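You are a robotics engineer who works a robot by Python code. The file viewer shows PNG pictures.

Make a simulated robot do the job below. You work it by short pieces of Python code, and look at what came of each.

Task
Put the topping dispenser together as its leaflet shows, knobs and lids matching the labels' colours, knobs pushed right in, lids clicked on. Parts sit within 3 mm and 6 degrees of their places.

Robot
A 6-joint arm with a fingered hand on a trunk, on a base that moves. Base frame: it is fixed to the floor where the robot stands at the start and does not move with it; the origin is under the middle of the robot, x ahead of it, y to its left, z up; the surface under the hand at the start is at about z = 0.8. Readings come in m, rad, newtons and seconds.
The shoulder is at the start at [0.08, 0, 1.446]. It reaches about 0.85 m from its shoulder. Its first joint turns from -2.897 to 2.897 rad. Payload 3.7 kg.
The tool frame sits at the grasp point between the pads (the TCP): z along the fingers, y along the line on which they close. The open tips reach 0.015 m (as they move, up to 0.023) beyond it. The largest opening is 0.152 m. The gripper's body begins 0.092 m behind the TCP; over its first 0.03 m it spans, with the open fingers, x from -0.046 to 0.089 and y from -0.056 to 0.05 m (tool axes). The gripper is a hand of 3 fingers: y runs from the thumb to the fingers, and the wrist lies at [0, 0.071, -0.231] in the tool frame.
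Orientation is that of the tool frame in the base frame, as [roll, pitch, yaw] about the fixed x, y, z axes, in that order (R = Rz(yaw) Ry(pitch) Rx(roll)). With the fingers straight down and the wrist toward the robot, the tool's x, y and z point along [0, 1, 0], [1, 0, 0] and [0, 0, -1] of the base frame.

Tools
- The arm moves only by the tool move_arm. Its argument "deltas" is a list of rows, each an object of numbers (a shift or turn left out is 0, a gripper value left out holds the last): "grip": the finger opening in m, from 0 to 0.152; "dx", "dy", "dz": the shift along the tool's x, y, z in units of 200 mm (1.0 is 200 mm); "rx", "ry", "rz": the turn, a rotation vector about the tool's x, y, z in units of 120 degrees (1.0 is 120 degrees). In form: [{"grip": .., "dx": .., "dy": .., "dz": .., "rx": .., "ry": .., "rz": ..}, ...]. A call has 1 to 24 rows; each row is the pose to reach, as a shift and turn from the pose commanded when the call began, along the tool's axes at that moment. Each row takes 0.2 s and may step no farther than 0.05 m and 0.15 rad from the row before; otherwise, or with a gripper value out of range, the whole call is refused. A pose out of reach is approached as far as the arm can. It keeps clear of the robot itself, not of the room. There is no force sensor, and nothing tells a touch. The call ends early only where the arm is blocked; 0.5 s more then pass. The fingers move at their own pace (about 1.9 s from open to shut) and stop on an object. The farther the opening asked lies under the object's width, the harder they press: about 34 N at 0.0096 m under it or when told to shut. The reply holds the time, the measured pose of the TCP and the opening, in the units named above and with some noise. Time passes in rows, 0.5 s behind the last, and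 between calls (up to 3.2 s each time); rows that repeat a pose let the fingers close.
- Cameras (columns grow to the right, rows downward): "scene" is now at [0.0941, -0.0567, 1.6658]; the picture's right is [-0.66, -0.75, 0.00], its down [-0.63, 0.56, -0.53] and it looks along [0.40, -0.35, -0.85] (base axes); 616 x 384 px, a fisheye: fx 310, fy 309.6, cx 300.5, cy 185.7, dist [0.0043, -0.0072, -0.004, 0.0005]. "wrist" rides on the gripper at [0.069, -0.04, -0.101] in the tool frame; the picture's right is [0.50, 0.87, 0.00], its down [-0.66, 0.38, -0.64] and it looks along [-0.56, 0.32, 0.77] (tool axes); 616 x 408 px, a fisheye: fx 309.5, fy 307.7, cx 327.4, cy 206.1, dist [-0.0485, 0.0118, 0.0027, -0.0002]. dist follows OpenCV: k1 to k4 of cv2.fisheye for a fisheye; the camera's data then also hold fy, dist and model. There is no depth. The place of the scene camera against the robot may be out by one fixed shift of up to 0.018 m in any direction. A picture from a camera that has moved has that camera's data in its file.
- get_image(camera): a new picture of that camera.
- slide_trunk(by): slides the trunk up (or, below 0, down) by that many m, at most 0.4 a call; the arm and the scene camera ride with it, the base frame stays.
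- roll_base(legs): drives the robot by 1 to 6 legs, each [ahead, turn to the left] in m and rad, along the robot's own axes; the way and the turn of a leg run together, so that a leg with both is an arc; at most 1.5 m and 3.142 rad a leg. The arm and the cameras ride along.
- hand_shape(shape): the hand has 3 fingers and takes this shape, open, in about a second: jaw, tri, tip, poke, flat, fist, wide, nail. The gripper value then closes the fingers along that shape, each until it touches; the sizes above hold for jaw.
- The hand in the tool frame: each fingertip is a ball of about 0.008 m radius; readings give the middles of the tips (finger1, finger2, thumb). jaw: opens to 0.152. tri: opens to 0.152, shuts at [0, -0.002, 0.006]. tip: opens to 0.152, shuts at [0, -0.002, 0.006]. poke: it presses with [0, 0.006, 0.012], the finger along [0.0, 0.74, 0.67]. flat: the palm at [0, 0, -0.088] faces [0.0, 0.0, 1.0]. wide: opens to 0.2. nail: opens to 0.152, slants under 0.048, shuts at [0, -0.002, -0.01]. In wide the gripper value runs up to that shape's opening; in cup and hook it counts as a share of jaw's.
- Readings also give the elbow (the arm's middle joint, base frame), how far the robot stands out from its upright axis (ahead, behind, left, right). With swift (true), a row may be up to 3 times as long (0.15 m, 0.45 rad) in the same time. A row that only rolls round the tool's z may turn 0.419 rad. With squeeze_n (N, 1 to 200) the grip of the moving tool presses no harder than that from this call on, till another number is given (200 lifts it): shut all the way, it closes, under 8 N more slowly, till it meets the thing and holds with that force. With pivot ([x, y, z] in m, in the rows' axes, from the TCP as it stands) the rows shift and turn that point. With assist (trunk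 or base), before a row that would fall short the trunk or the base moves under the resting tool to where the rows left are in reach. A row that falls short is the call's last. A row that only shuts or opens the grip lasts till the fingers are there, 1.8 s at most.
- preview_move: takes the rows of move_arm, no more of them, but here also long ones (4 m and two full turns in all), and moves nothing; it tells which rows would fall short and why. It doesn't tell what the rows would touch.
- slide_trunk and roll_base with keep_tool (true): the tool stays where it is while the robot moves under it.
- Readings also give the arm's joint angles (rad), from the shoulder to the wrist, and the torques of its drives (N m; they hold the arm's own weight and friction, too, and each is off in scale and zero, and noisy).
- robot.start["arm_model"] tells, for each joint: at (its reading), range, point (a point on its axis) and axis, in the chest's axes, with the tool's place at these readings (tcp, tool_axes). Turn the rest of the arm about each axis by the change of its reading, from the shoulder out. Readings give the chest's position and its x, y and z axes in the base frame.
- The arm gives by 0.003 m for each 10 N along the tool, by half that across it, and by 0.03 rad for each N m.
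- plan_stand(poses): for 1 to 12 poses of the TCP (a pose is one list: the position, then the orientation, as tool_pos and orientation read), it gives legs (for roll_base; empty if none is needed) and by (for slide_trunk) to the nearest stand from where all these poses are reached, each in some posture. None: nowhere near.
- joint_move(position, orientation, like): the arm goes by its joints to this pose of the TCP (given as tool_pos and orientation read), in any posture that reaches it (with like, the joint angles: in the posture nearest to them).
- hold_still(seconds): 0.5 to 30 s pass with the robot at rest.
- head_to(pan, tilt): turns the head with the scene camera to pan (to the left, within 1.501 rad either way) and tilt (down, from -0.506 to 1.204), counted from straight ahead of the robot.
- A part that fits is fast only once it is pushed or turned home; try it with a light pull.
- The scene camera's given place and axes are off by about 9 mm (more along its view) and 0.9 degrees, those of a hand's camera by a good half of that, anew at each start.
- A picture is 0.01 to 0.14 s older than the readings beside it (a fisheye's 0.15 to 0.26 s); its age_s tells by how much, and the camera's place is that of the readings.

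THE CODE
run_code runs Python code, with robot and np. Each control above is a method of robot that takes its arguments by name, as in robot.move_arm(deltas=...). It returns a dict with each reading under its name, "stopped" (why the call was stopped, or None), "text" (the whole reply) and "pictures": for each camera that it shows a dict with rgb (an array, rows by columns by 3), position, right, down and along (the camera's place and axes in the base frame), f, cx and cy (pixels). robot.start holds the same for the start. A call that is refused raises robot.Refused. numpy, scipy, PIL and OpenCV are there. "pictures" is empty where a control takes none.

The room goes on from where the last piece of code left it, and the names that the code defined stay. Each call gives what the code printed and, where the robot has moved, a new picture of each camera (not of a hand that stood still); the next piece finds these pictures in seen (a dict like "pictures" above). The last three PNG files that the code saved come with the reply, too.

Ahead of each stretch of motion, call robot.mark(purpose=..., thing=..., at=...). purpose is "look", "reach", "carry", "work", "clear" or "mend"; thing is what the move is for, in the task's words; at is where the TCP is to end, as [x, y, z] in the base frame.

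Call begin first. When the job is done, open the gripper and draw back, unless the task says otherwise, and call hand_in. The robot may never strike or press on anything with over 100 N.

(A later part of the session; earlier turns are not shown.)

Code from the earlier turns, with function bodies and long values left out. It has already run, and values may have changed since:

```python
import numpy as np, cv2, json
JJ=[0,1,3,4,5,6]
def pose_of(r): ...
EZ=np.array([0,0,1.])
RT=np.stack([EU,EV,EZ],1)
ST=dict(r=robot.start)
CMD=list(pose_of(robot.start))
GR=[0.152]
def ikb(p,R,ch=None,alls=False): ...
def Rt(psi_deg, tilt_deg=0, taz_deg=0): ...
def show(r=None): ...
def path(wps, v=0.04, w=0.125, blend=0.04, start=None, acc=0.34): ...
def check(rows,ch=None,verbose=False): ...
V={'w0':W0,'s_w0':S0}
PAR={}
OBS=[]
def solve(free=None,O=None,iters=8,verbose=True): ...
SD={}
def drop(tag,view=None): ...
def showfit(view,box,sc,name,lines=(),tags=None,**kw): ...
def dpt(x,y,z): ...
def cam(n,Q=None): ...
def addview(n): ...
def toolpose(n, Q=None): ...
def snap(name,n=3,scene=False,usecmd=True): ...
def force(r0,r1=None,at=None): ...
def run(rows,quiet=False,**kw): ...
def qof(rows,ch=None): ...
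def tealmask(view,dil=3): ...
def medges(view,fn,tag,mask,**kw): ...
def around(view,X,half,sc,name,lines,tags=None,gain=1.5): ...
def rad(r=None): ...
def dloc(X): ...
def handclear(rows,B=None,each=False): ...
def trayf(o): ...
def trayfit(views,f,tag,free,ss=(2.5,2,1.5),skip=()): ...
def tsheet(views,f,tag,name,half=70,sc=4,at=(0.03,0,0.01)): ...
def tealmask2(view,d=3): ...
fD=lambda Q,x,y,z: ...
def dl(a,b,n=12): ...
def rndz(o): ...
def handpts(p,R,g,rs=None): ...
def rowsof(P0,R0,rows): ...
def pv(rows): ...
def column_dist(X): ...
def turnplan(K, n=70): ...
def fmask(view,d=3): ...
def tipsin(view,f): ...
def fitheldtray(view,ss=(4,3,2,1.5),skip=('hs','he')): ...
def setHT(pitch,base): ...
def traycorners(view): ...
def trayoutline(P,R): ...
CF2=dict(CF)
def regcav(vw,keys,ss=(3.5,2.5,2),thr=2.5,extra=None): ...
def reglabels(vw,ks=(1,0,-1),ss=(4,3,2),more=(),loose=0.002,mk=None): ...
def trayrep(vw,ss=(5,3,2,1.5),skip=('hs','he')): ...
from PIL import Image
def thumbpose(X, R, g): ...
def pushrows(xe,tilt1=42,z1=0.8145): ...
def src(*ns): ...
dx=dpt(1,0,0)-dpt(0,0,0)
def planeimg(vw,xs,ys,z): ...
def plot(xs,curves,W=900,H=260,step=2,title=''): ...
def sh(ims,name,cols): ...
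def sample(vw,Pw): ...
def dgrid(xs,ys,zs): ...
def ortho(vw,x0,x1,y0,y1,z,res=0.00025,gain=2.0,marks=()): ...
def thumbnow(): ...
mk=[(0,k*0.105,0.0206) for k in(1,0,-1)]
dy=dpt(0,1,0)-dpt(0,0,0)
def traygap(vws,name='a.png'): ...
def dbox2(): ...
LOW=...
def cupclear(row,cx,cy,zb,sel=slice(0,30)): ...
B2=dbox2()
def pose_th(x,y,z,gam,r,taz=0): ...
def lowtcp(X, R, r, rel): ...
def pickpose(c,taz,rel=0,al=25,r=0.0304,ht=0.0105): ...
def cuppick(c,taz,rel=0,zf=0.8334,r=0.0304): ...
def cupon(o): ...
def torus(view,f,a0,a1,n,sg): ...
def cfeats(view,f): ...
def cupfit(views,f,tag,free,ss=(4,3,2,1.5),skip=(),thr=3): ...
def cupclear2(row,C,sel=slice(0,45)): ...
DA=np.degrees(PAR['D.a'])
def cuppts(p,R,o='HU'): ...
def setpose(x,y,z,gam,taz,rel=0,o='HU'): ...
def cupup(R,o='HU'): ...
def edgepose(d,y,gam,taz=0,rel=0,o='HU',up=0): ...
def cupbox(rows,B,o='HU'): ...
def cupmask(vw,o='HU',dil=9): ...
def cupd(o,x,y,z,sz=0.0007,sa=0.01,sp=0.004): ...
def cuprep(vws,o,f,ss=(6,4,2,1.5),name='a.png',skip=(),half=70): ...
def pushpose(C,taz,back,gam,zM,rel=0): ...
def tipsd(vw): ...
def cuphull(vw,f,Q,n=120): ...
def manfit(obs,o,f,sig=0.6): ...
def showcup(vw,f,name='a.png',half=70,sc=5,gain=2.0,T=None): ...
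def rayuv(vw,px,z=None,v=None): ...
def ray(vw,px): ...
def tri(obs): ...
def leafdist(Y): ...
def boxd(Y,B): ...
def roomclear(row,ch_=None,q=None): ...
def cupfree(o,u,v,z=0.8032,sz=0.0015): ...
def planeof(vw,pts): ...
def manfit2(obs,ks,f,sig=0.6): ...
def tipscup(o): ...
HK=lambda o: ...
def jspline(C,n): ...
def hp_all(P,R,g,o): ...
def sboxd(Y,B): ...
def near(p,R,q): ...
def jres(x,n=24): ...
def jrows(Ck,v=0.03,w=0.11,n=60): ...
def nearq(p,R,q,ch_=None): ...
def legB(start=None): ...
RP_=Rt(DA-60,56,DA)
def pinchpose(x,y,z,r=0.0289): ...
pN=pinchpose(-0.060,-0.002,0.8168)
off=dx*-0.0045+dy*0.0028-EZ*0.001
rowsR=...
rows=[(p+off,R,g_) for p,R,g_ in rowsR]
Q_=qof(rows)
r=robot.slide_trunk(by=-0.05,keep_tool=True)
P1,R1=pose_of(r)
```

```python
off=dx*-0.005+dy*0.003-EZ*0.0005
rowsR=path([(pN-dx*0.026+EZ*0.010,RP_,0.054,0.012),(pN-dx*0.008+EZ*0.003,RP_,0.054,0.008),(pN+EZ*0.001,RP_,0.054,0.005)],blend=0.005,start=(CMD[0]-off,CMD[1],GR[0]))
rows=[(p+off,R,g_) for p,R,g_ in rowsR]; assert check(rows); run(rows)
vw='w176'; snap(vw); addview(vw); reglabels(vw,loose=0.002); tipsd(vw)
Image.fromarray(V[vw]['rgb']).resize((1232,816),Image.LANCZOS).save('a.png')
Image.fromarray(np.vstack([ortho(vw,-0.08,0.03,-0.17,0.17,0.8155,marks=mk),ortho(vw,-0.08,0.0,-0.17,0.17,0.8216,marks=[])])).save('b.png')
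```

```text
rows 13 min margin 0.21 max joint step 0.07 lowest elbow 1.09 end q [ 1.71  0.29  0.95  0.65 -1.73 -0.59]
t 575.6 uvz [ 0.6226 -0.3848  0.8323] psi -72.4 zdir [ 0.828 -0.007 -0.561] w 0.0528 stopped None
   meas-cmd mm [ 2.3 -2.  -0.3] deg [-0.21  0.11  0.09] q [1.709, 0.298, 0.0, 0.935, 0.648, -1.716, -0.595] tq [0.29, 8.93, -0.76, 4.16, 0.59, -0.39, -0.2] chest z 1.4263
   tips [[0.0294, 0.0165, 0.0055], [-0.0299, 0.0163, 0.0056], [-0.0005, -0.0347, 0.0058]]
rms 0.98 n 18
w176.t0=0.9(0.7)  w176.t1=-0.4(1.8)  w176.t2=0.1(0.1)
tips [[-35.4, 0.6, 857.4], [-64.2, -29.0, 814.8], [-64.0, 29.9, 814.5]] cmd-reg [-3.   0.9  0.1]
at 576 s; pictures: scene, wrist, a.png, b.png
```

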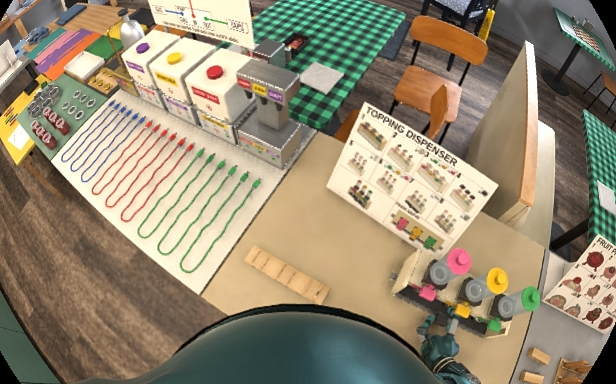

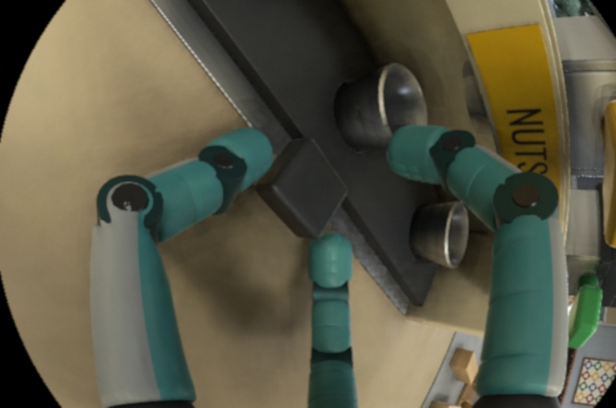

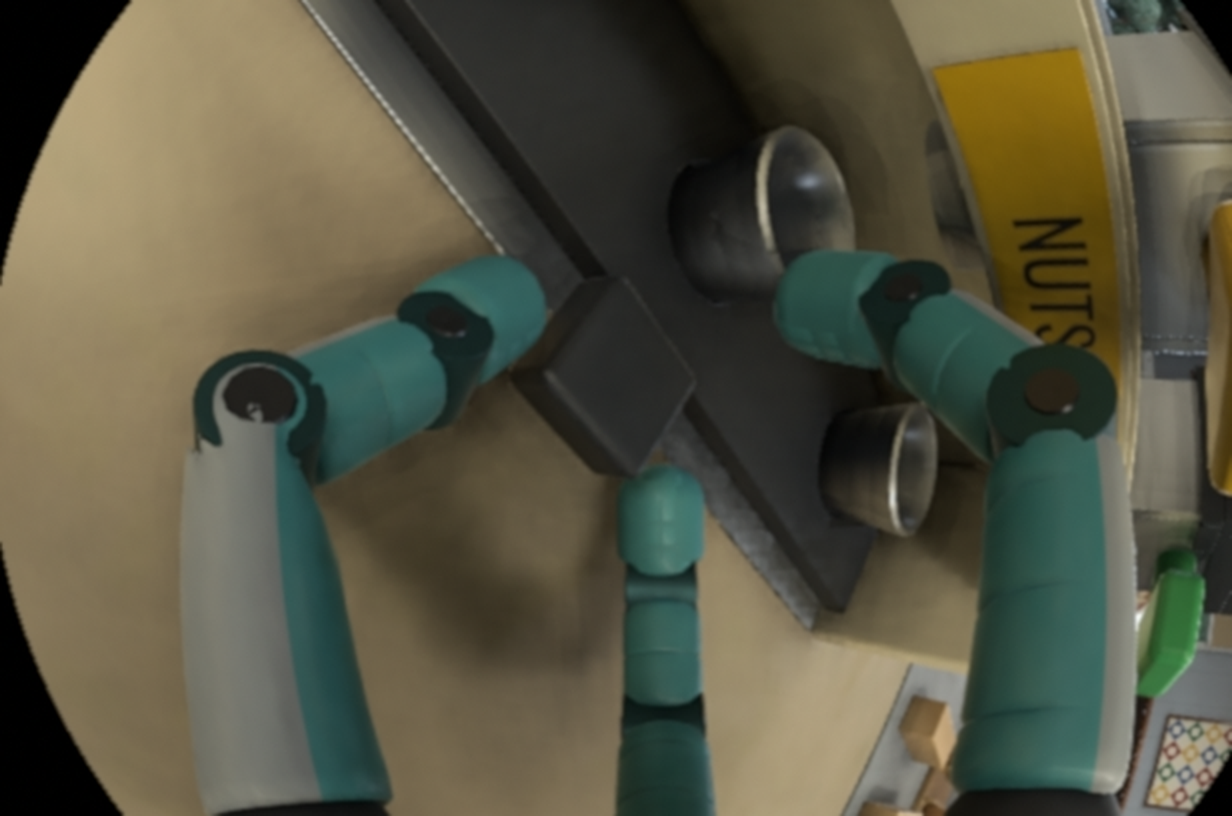

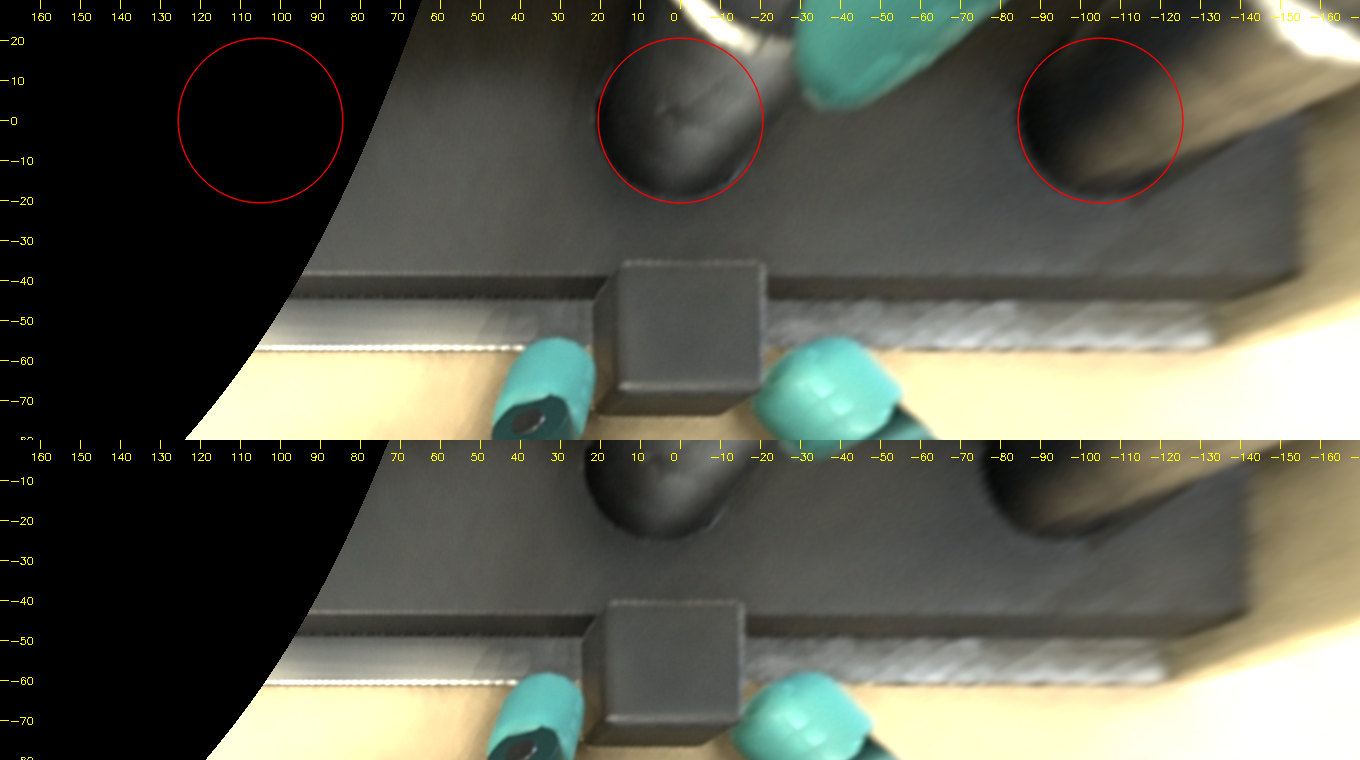

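```python
def regclose(vw):
    reglabels(vw,ks=(0,),ss=(14,8,4,2),more=('rin2',),loose=0.003)
def edgepos(prof,xs,x0,x1,kind):
    m=(xs>=x0)&(xs<=x1); g=np.gradient(prof)[m] if kind[0]=='g' else prof[m]; g=-g if kind[-1]=='-' else g; return float(xs[m][g.argmax()]*1000)
def traymeas(vw,verbose=True):
    xs=np.arange(-0.062,-0.028,0.00005); out=[]
    for y0,y1 in((0.055,0.085),(-0.06,-0.035),(-0.125,-0.095)):
        ys=np.arange(y0,y1,0.001); top=sample(vw,dgrid(xs,ys,0.8155)).mean((1,2,3)); fl=sample(vw,dgrid(xs,ys,0.8048)).mean((1,2,3))
        out.append((edgepos(top,xs,-0.0425,-0.034,'g+'),edgepos(fl,xs,-0.054,-0.047,'g-' if y0<0 else 'v+')))
    ys=np.arange(-0.025,0.025,0.00005); h=sample(vw,dgrid(np.arange(-0.062,-0.046,0.001),ys,0.8216)).mean((0,2,3))
    hl,hr=edgepos(h,ys,0.011,0.0205,'g-'),edgepos(h,ys,-0.022,-0.012,'v+')
    out=np.array(out); print(vw,'tray front x',out[:,0].round(2),'floor edge x',out[:,1].round(2),'handle y %.2f %.2f'%(hl,hr)); return out,hl,hr,h,ys
regclose('w176'); tipsd('w176'); print(dloc(cam('w176')['position'])*1000); m176=traymeas('w176')
showfit('w176',(0,0,616,408),2,'a.png',list(CF2.values()),tags=['Dm'],sharp=0.4,gain=1.3)
Image.fromarray(plot(m176[4]*1000,[m176[3]])).save('c.png')
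Image.fromarray(np.vstack([ortho('w176',-0.08,0.03,-0.17,0.17,0.8155,marks=mk),ortho('w176',-0.08,0.0,-0.17,0.17,0.8216,marks=[])])).save('b.png')
```

```text
rms 0.81 n 31
w176.t0=0.1(0.2)  w176.t1=-2.4(0.2)  w176.t2=0.2(0.1)
tips [[-35.6, -1.6, 857.5], [-64.5, -31.2, 814.9], [-64.2, 27.7, 814.6]] cmd-reg [-2.8  3.1  0. ]
[-118.13961891   66.52906522  918.25563509]
w176 tray front x [-38.9  -39.15 -39.05] floor edge x [-50.55 -51.1  -52.15] handle y 16.20 -17.70
at 576 s; pictures: a.png, c.png, b.png
```

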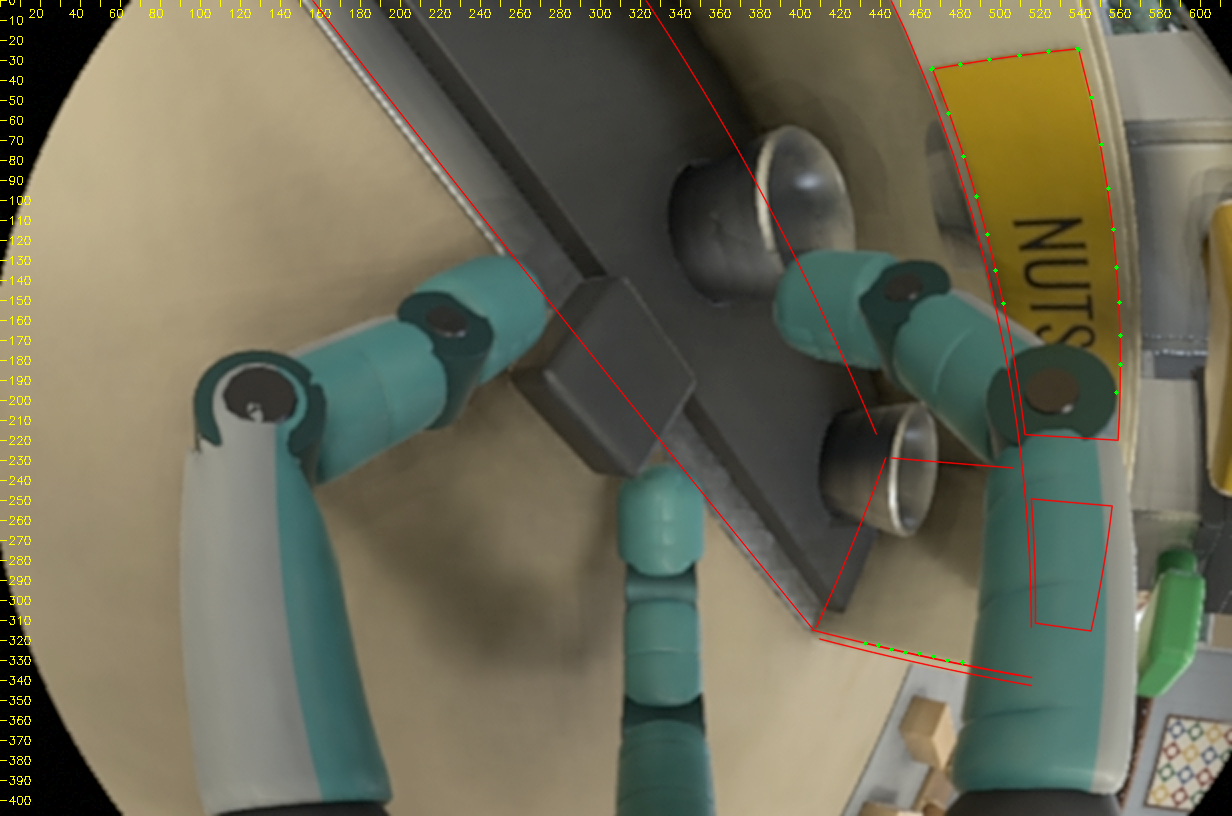

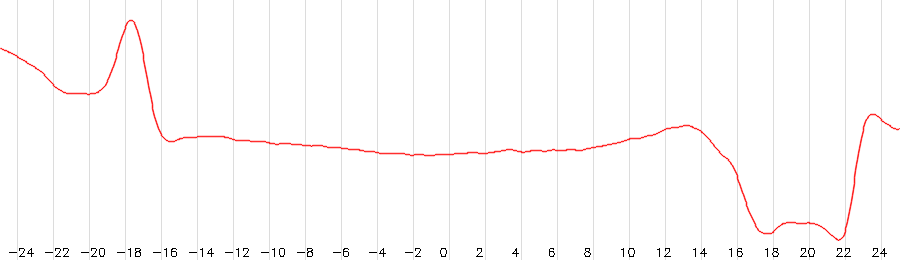

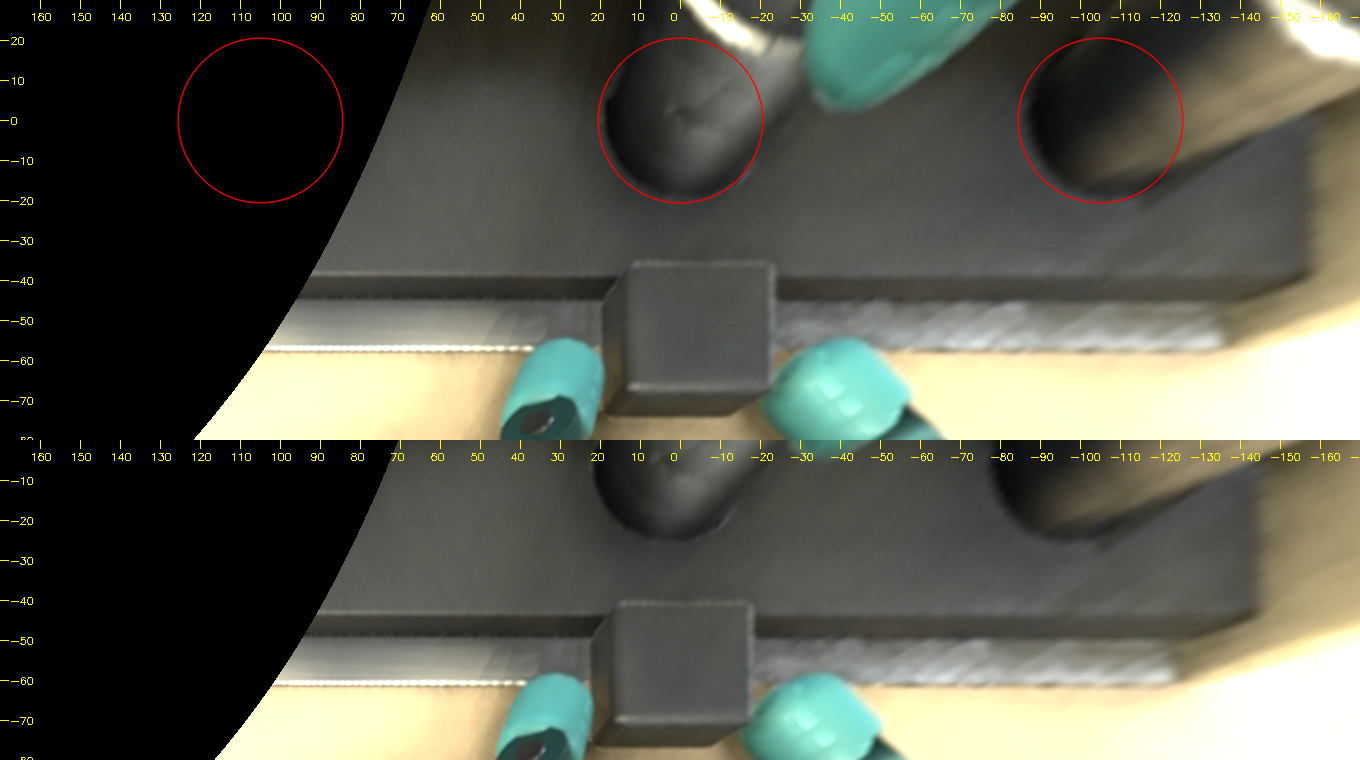

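```python
p1=CMD[0]+dx*0.003+dy*0.0007
robot.mark(purpose='work',thing='tray',at=(p1-dx*0.002+dy*0.0015).tolist())
run([(p1,CMD[1],0.048),(p1,CMD[1],0.042),(p1,CMD[1],0.035),(p1,CMD[1],0.035)],squeeze_n=10); print(rad()*1000)
vw='w177'; snap(vw); addview(vw); regclose(vw); tipsd(vw); m=traymeas(vw)
Image.fromarray(np.vstack([ortho('w176',-0.08,0.03,-0.17,0.17,0.8155,marks=mk),ortho(vw,-0.08,0.03,-0.17,0.17,0.8155,marks=mk)])).save('b.png')
```

```text
t 577.2 uvz [ 0.6243 -0.3841  0.8301] psi -72.4 zdir [ 0.828 -0.007 -0.561] w 0.0381 stopped None
   meas-cmd mm [ 1.1 -1.9 -2.5] deg [-0.21  0.11  0.09] q [1.702, 0.297, 0.0, 0.937, 0.649, -1.712, -0.59] tq [0.14, 9.91, -0.59, 4.08, 0.88, -0.45, -0.26] chest z 1.4263
   tips [[0.0112, 0.006, 0.0008], [-0.0246, 0.0138, 0.0048], [0.0, -0.0268, 0.0052]]
[12.70590414 28.20638226 26.8       ]
rms 0.65 n 35
w177.t0=1.9(0.2)  w177.t1=-2.3(0.2)  w177.t2=1.4(0.1)
tips [[-47.3, -0.3, 842.3], [-59.3, -25.0, 817.6], [-58.3, 22.5, 818.1]] cmd-reg [-3.8  2.4  0.4]
w177 tray front x [-38.45 -38.65 -38.65] floor edge x [-50.3 -52.7 -52. ] handle y 13.30 -22.00
at 577 s; pictures: scene, wrist, b.png
```

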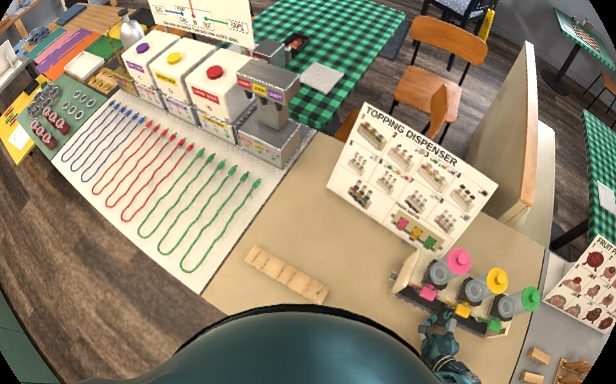

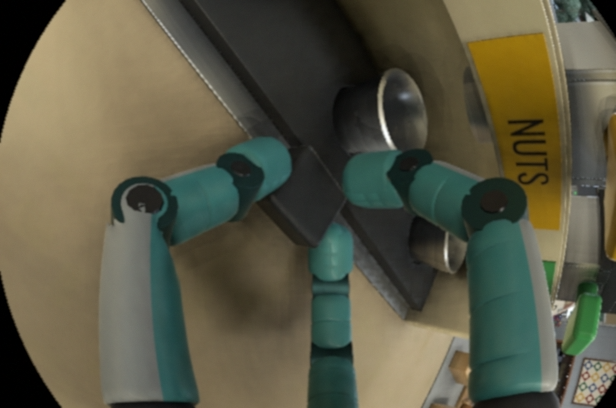

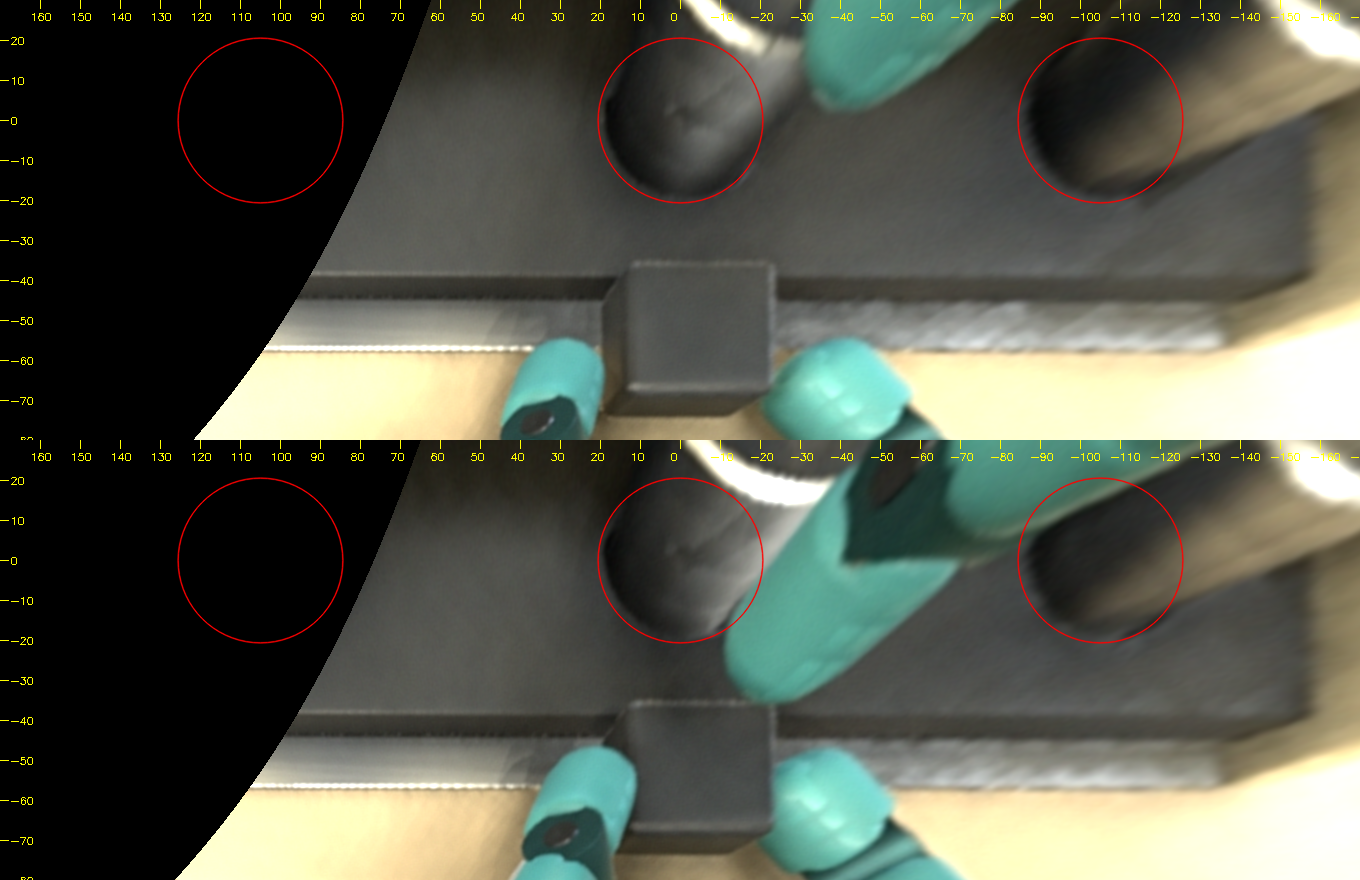

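```python
def traymeas(vw):
    xs=np.arange(-0.062,-0.028,0.00005); out=[]
    for y0,y1 in((0.055,0.085),(-0.125,-0.095)):
        ys=np.arange(y0,y1,0.001); top=sample(vw,dgrid(xs,ys,0.8155)).mean((1,2,3)); fl=sample(vw,dgrid(xs,ys,0.8048)).mean((1,2,3))
        out.append((edgepos(top,xs,-0.0435,-0.034,'g+'),edgepos(fl,xs,-0.054,-0.047,'g-' if y0<0 else 'v+')))
    ys=np.arange(-0.025,0.025,0.00005); h=sample(vw,dgrid(np.arange(-0.049,-0.0435,0.0005),ys,0.8216)).mean((0,2,3))
    hr=edgepos(h,ys,-0.021,-0.012,'v+')
    y2=np.arange(-0.165,-0.145,0.00005); e_=sample(vw,dgrid(np.arange(-0.036,-0.016,0.001),y2,0.8155)).mean(0)[:,0]; en=edgepos(e_[:,0]-e_[:,2],y2,-0.163,-0.148,'g-')
    y3=np.arange(0.012,0.028,0.00005); c_=sample(vw,dgrid(np.arange(-0.003,0.004,0.0005),y3,0.8155)).mean((0,2,3)); rl=edgepos(c_,y3,0.014,0.026,'g+')
    out=np.array(out); print(vw,'front x (left, right)',out[:,0].round(2),'behind floor edge',(out[:,0]-out[:,1]).round(2),'| handle right %.2f  tray end %.2f  recess left %.2f'%(hr,en,rl))
traymeas('w176'); traymeas('w177')
p0=CMD[0].copy(); run([(p0-dx*0.0011+dy*0.001,CMD[1],GR[0]),(p0-dx*0.0022+dy*0.002,CMD[1],GR[0])]); print(rad()*1000)
vw='w178'; snap(vw); addview(vw); regclose(vw); tipsd(vw); traymeas(vw)
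Image.fromarray(np.vstack([ortho('w177',-0.08,0.03,-0.17,0.17,0.8155,marks=mk),ortho(vw,-0.08,0.03,-0.17,0.17,0.8155,marks=mk)])).save('b.png')
```

```text
w176 front x (left, right) [-38.9  -39.05] behind floor edge [11.65 13.1 ] | handle right -17.45  tray end -158.85  recess left 18.85
w177 front x (left, right) [-38.45 -38.65] behind floor edge [11.85 13.35] | handle right -17.65  tray end -158.05  recess left 19.05
t 577.8 uvz [ 0.6237 -0.3829  0.8316] psi -72.5 zdir [ 0.828 -0.009 -0.561] w 0.0379 stopped None
   meas-cmd mm [ 2.7 -2.8 -1. ] deg [-0.21  0.11 -0.02] q [1.703, 0.29, 0.0, 0.946, 0.649, -1.712, -0.59] tq [0.55, 9.39, -0.26, 3.64, 0.78, -0.63, -0.28] chest z 1.4263
   tips [[0.0109, 0.0059, 0.0002], [-0.0236, 0.0149, 0.0058], [0.0, -0.0268, 0.0052]]
[12.39435355 27.91003404 26.8       ]
rms 0.52 n 36
w178.t0=1.6(0.2)  w178.t1=-3.8(0.1)  w178.t2=1.1(0.1)
tips [[-48.2, -0.4, 842.5], [-57.8, -25.5, 818.4], [-58.5, 22.4, 818.3]] cmd-reg [-5.8  4.4  0.3]
w178 front x (left, right) [-38.4  -38.55] behind floor edge [11.85 13.4 ] | handle right -17.80  tray end -158.00  recess left 18.85
at 578 s; pictures: scene, wrist, b.png
```

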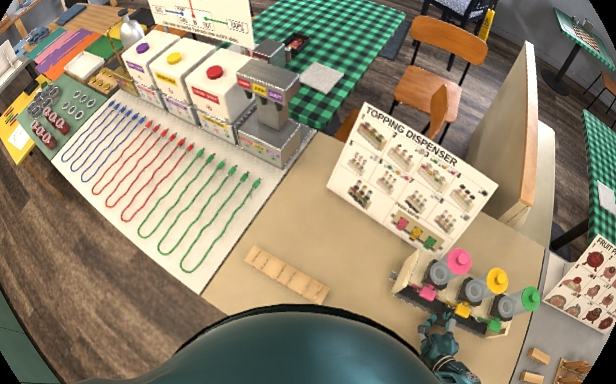

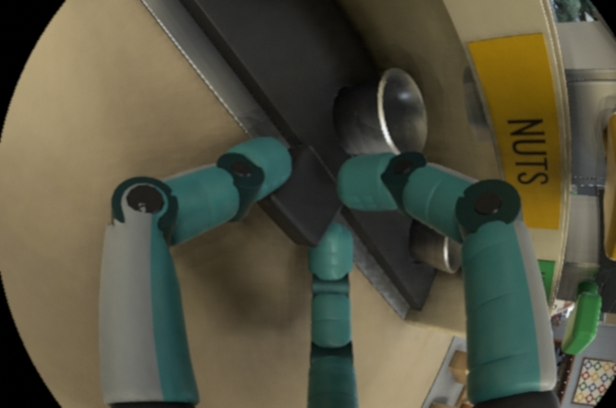

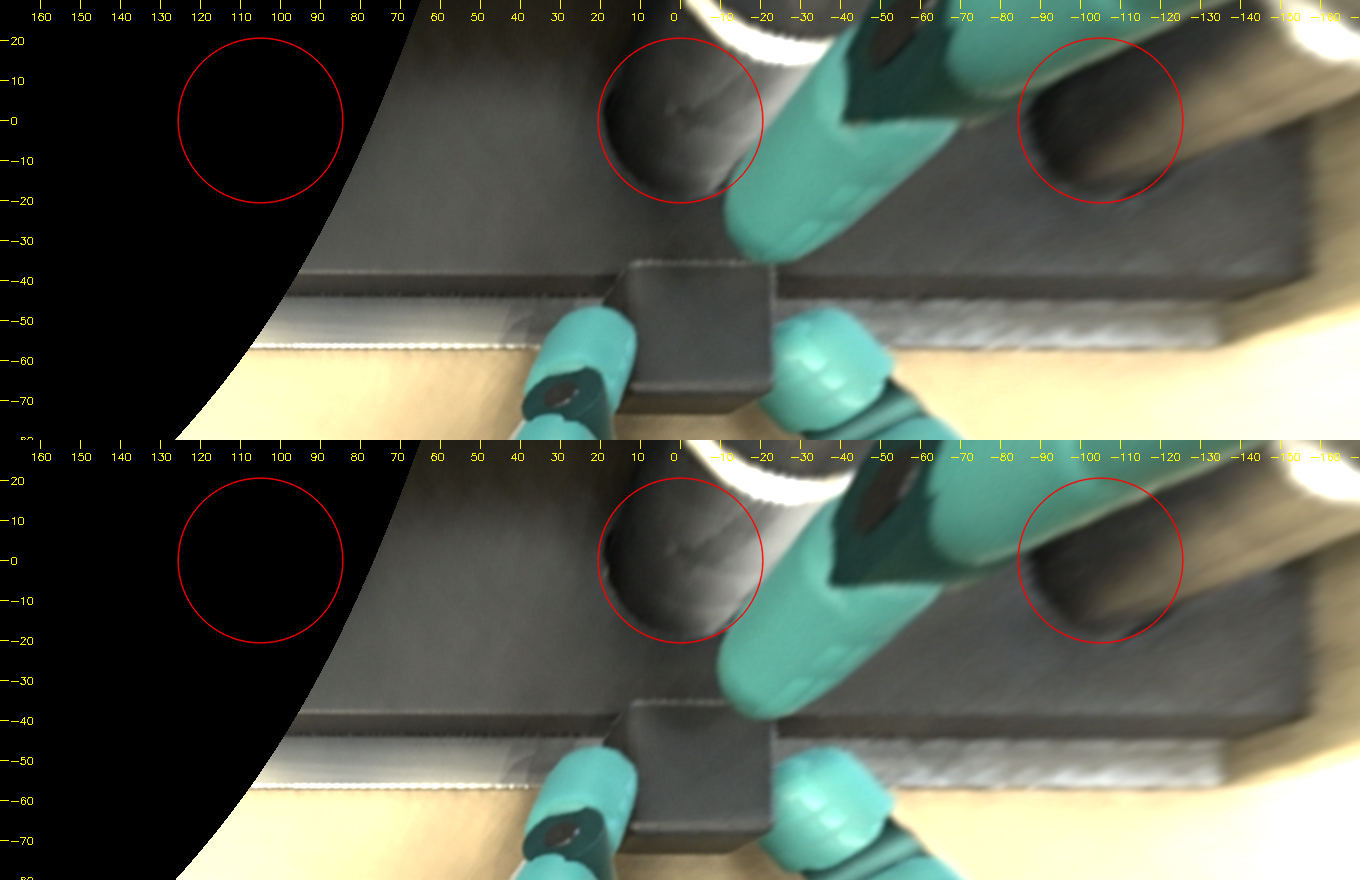

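```python
p0=CMD[0].copy(); r0=ST['r']; run([(p0-dx*0.0007+dy*0.0006,CMD[1],GR[0]),(p0-dx*0.0014+dy*0.0012,CMD[1],GR[0])]); print(rad()*1000); force(r0)
vw='w179'; snap(vw); addview(vw); regclose(vw); tipsd(vw); traymeas(vw)
```

```text
t 578.6 uvz [ 0.623  -0.3806  0.8325] psi -72.5 zdir [ 0.828 -0.009 -0.561] w 0.0379 stopped None
   meas-cmd mm [ 3.4 -1.7 -0.1] deg [-0.21  0.11 -0.02] q [1.705, 0.283, 0.0, 0.958, 0.649, -1.719, -0.59] tq [0.32, 8.69, -0.25, 3.7, 0.82, -0.59, -0.34] chest z 1.4263
   tips [[0.0109, 0.0059, 0.0002], [-0.0236, 0.0149, 0.0058], [0.0, -0.0268, 0.0052]]
[12.39435355 27.91003404 26.8       ]
force by the hand (u,v,z) N [ 0.9  0.3 -0.4]
rms 0.46 n 36
w179.t0=1.4(0.2)  w179.t1=-3.7(0.2)  w179.t2=0.8(0.1)
tips [[-50.3, 1.8, 842.8], [-60.0, -23.3, 818.7], [-60.6, 24.7, 818.5]] cmd-reg [-5.1  3.4  0. ]
w179 front x (left, right) [-40.25 -40.8 ] behind floor edge [10.05 11.25] | handle right -15.75  tray end -156.40  recess left 21.10
at 579 s; pictures: scene, wrist
```

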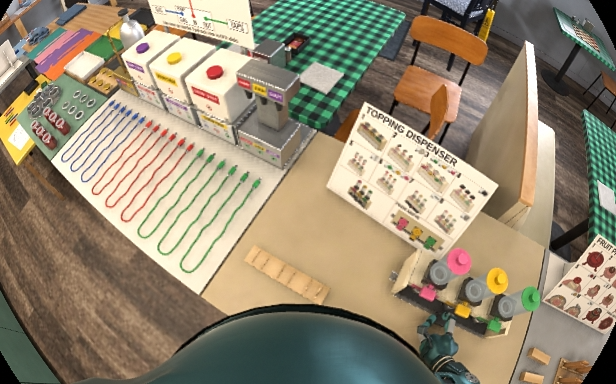

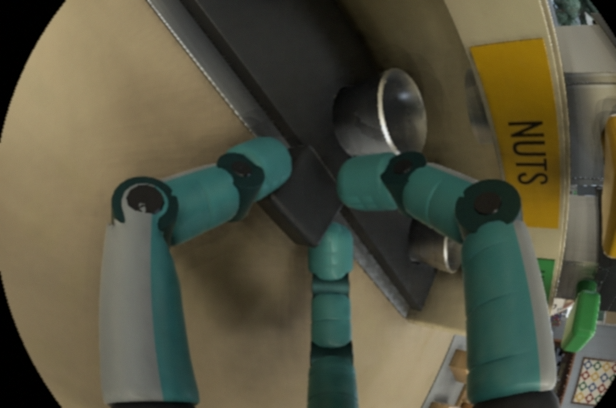

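```python
p1=CMD[0]+dx*0.0008-dy*0.0007
robot.mark(purpose='clear',thing='tray',at=(p1-dx*0.09+EZ*0.07).tolist())
run([(p1,CMD[1],GR[0]),(p1,CMD[1],0.046),(p1+EZ*0.0005,CMD[1],0.054),(p1+EZ*0.0015,CMD[1],0.054)]); print(rad()*1000)
vw='w180'; snap(vw); addview(vw); regclose(vw); tipsd(vw); traymeas(vw)
Image.fromarray(np.vstack([ortho('w176',-0.08,0.03,-0.17,0.17,0.8155,marks=mk),ortho(vw,-0.08,0.03,-0.17,0.17,0.8155,marks=mk)])).save('b.png')
```

```text
t 580.5 uvz [ 0.6235 -0.3803  0.8336] psi -72.4 zdir [ 0.828 -0.007 -0.561] w 0.0545 stopped None
   meas-cmd mm [ 3.  -0.7 -0.5] deg [-0.21  0.11  0.09] q [1.705, 0.283, 0.0, 0.965, 0.649, -1.724, -0.585] tq [0.19, 8.65, -0.34, 3.65, 0.57, -0.44, -0.17] chest z 1.4263
   tips [[0.03, 0.0175, 0.0059], [-0.0316, 0.0176, 0.0063], [0.0005, -0.0345, 0.0063]]
[34.73110997 36.17070638 34.503623  ]
rms 0.75 n 29
w180.t0=0.5(0.2)  w180.t1=-2.6(0.2)  w180.t2=-1.0(0.1)
tips [[-33.4, 2.1, 858.2], [-63.0, -28.9, 813.9], [-62.0, 32.3, 815.2]] cmd-reg [-3.9  2.   1.4]
w180 front x (left, right) [-41.15 -41.55] behind floor edge [ 9.7  10.95] | handle right -14.60  tray end -155.60  recess left 21.65
at 581 s; pictures: scene, wrist, b.png
```

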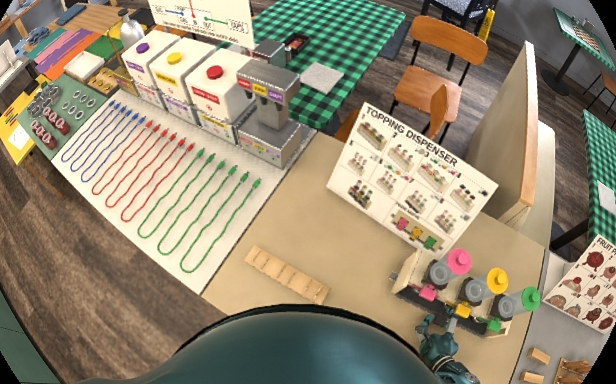

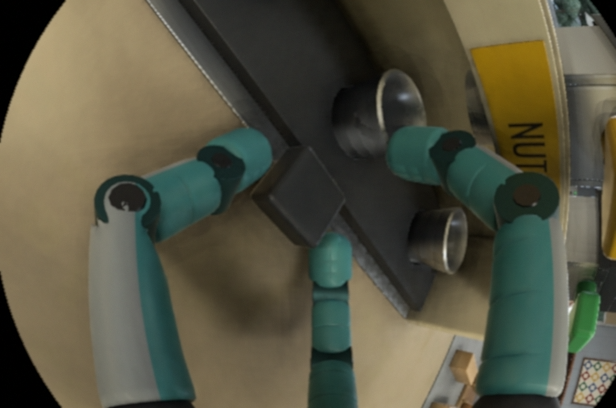

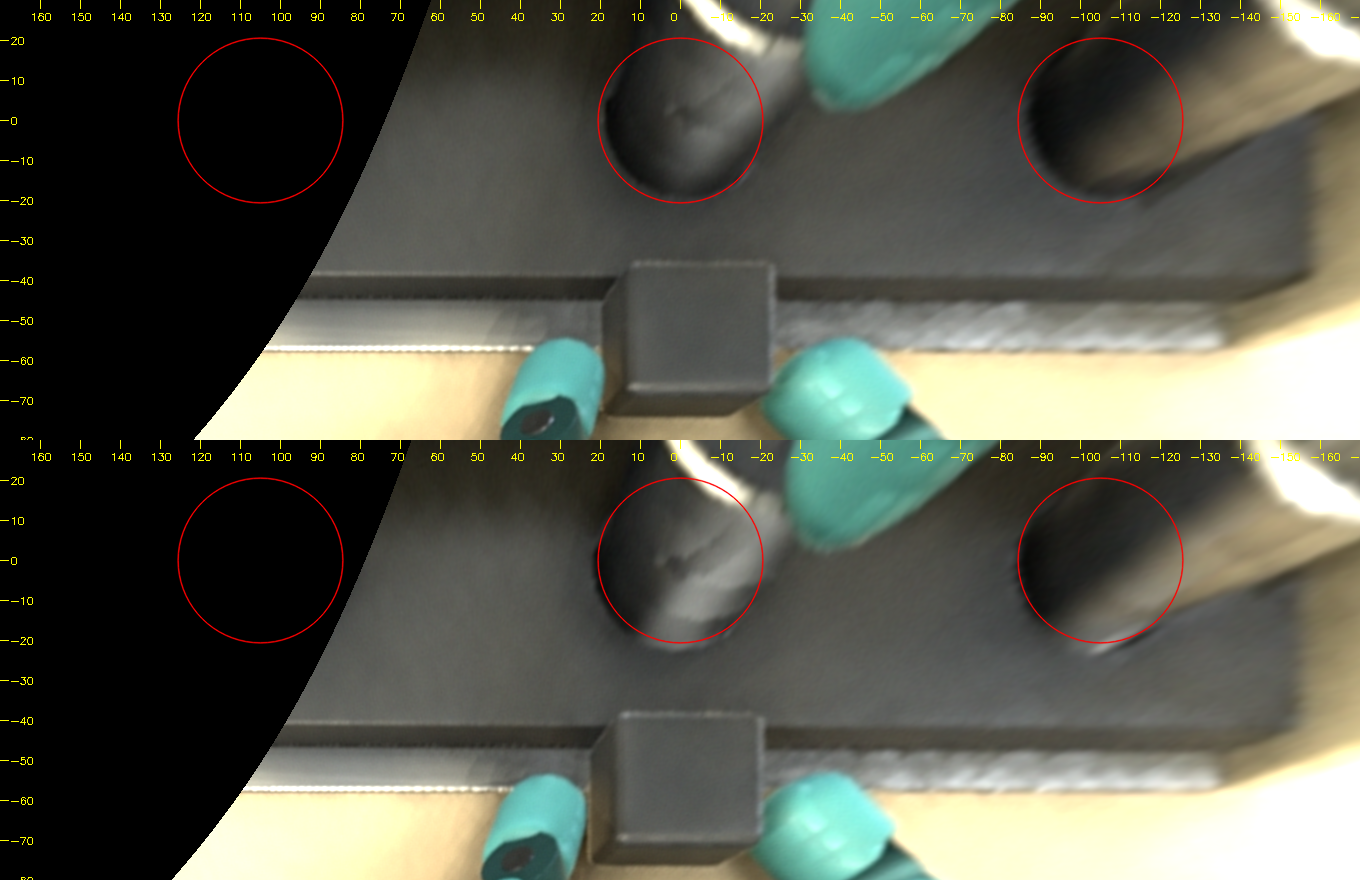

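```python
def cupmulti(vws,o,x,y,name):
    f=cupd(o,x,y,0.8083,sz=0.0007,sa=0.004,sp=0.003)
    for s in(3,2,1.5):
        for vw in vws:
            drop(o,vw); mk_=tealmask(vw,3)
            for n_,fn in cfeats(vw,f).items():
                if n_!='bot': medges(vw,fn,o,mk_,search=s,thr=3,sig=0.4)
        solve(lambda n:n.startswith(o+'.'),[q for q in OBS if q['tag']==o and q['view'] in vws],verbose=False)
    print(o,vws,'xyz',np.round([PAR[f'{o}.{c}']*1000 for c in 'xyz'],1).tolist(),'sd',np.round([SD.get(f'{o}.{c}',0)*1000 for c in 'xyz'],2))
    if name: sh([around(vw,f(PAR,0.,0.,0.02),45,5,None,list(cfeats(vw,f).values()),tags=[o],gain=1.7) for vw in vws],name,3)
    return f
def greenmask_safe(): pass
fp=cupmulti(['w158','w165','w167','w170','w171','w172'],'Vp',0.002,0.104,'a.png')
fg=cupmulti(['w167','w171','w172','w173','w174','w176'],'Vg',0.002,-0.1075,'b.png')
fy=cupmulti(['w175','w176','w177'],'Vy',0.002,-0.002,None)
cupmulti(['w180'],'Vg2',0.0,-0.105,None); cupmulti(['w176'],'Vg3',0.002,-0.1075,None); cupmulti(['w180','w179'],'Vy2',0.0,0.001,None);
```

```text
Vp ['w158', 'w165', 'w167', 'w170', 'w171', 'w172'] xyz [2.1, 103.7, 808.2] sd [0.12 0.07 0.04]
Vg ['w167', 'w171', 'w172', 'w173', 'w174', 'w176'] xyz [1.2, -107.8, 808.2] sd [0.1  0.1  0.04]
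Vy ['w175', 'w176', 'w177'] xyz [1.9, -2.1, 808.1] sd [0.29 0.14 0.14]
Vg2 ['w180'] xyz [-1.8, -104.1, 808.5] sd [0.42 0.61 0.28]
Vg3 ['w176'] xyz [0.1, -106.0, 808.9] sd [0.46 0.62 0.29]
Vy2 ['w180', 'w179'] xyz [0.9, -0.3, 807.5] sd [0.62 0.29 0.34]
at 581 s; pictures: a.png, b.png
```

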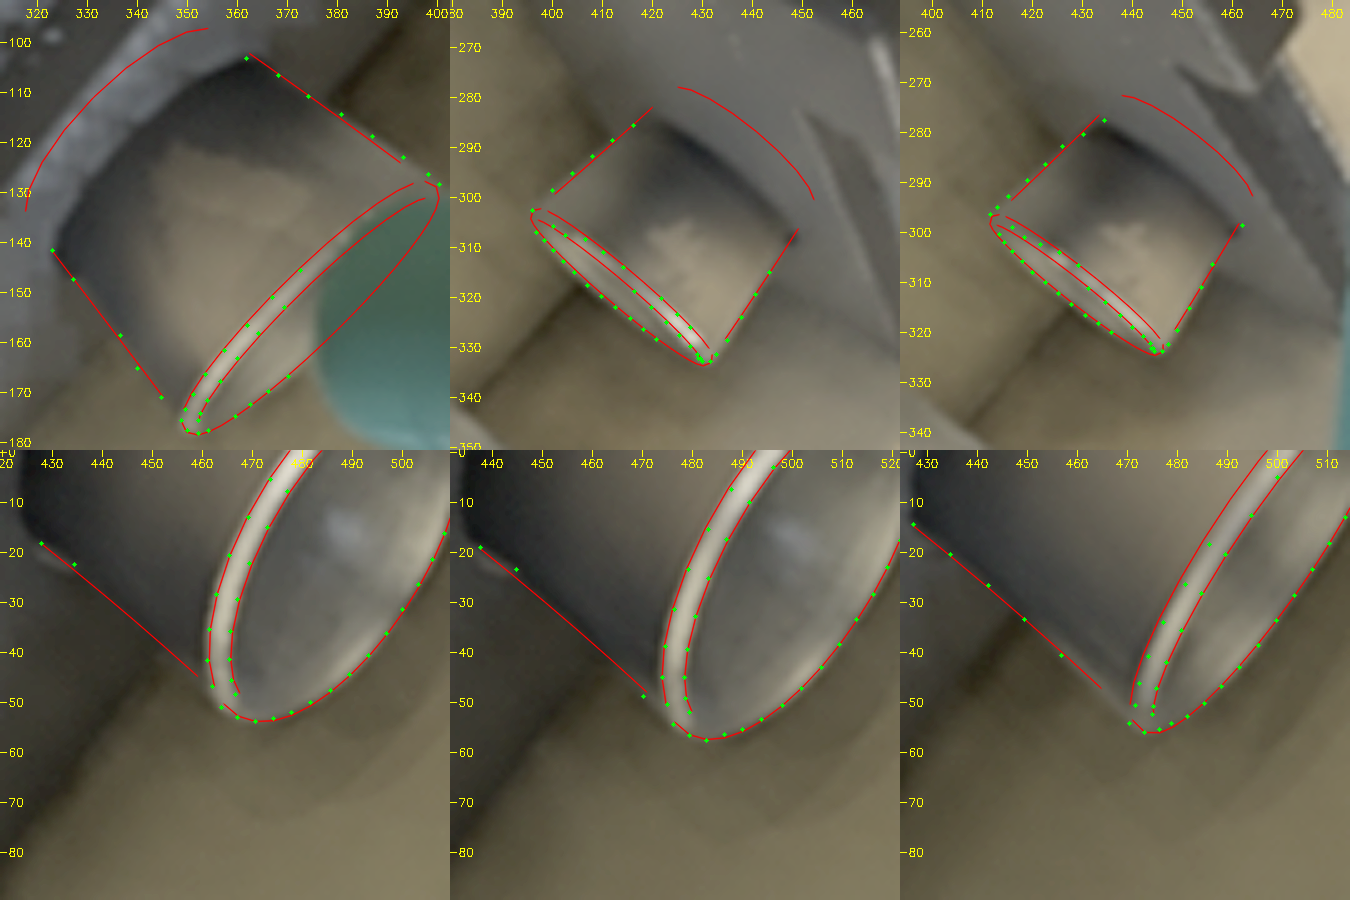

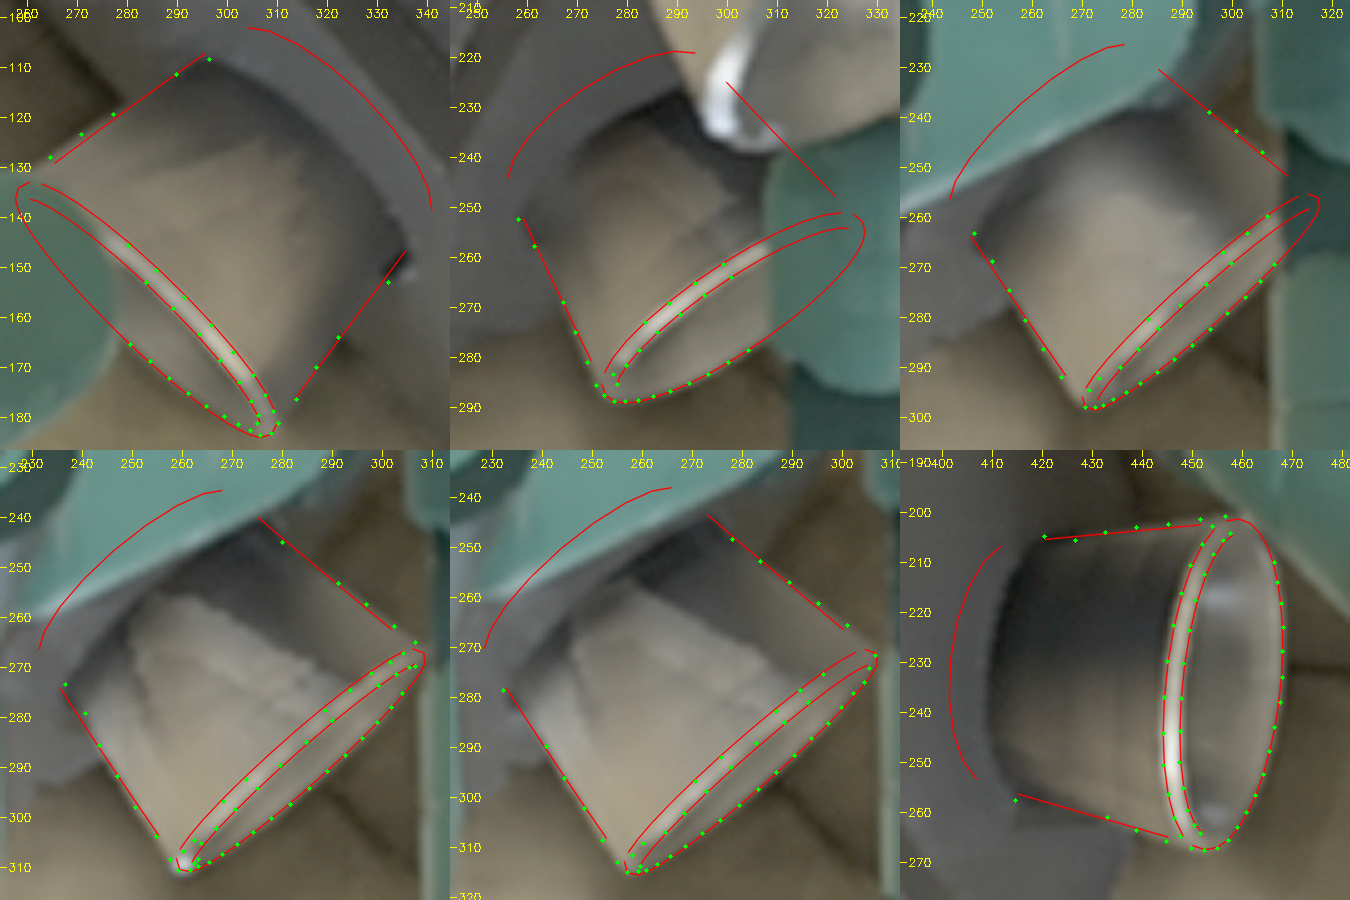

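```python
p0=CMD[0].copy(); R0=CMD[1].copy()
p1=p0-dx*0.035+EZ*0.004
p2=p0-dx*0.12+EZ*0.07
rows=path([(p1,R0,0.054,0.025),(p2,R0,0.07,0.04)],blend=0.02)
print(len(rows))
print(handclear(rows,B2,True))
print(handclear(rows,LOW,True))
print(check(rows))
print(pv(rows))
```

```text
7
[(11.9, 9, 6), (19.6, 9, 6), (36.8, 7, 6), (51.0, 2, 6), (64.9, 0, 6), (78.4, 0, 6), (83.4, 0, 6)]
[(-0.3, 15, 1), (6.0, 30, 3), (13.2, 15, 3), (35.4, 15, 3), (55.1, 15, 3), (66.8, 15, 3), (70.7, 15, 3)]
3 [ 0.5483 -0.3791  0.867 ] [ 1.91  0.18  1.25  0.59 -1.99 -0.64] m 0.02 elbow [ 0.35 -0.19  1.1 ] wrist [ 0.38 -0.44  1.03]
4 [ 0.5217 -0.3789  0.8876] [ 1.98  0.16  1.36  0.57 -2.1  -0.66] m -0.10 elbow [ 0.35 -0.18  1.09] wrist [ 0.35 -0.44  1.05]
5 [ 0.5058 -0.3787  0.9   ] [ 2.03  0.15  1.42  0.56 -2.17 -0.67] m -0.16 elbow [ 0.34 -0.18  1.09] wrist [ 0.33 -0.44  1.06]
6 [ 0.5004 -0.3787  0.9041] [ 2.05  0.15  1.43  0.56 -2.19 -0.68] m -0.19 elbow [ 0.34 -0.18  1.09] wrist [ 0.33 -0.44  1.06]
rows 7 min margin -0.19 max joint step 0.15 lowest elbow 1.09 end q [ 2.05  0.15  1.43  0.56 -2.19 -0.68]
False
preview: would fall short: row 5, 6, 7 (row 5: joint 5 at its end (1 is at the shoulder); short by 0.029 m and 0.0 rad; no clear posture reaches the last pose from here; it does with the base -0.2 m ahead and 0.0 to the left; it does with the tool turned by [-0.157, -0.087, -0.192] rad about the base axes; w
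{'stopped': None, 'text': 'would fall short: row 5, 6, 7 (row 5: joint 5 at its end (1 is at the shoulder); short by 0.029 m and 0.0 rad; no clear posture reaches the last pose from here; it does with the base -0.2 m ahead and 0.0 to the left; it does with the tool turned by [-0.157, -0.087, -0.192] rad about the base axes; with assist the robot looks for a place from which the rows are in reach)\nfingertips at the last pose, as now bent (base frame): [[0.393, -0.519, 0.929], [0.356, -0.54, 0.886], [0.374, -0.481, 0.886]]', 'would fall short': 'row 5, 6, 7 (row 5: joint 5 at its end (1 is at the shoulder); short by 0.029 m and 0.0 rad; no clear posture reaches the last pose from here; it does with the base -0.2 m ahead and 0.0 to the left; it does with the tool turned by [-0.157, -0.087, -0.192] rad about the base axes; with assist the robot looks for a place from which the rows are in reach)', 'fingertips at the last pose, as now bent (base frame)': [[0.393, -0.519, 0.929], [0.356, -0.54, 0.886], [0.374, -0.481, 0.886]], 'pictures': {}}
at 581 s; pictures: scene, wrist
```

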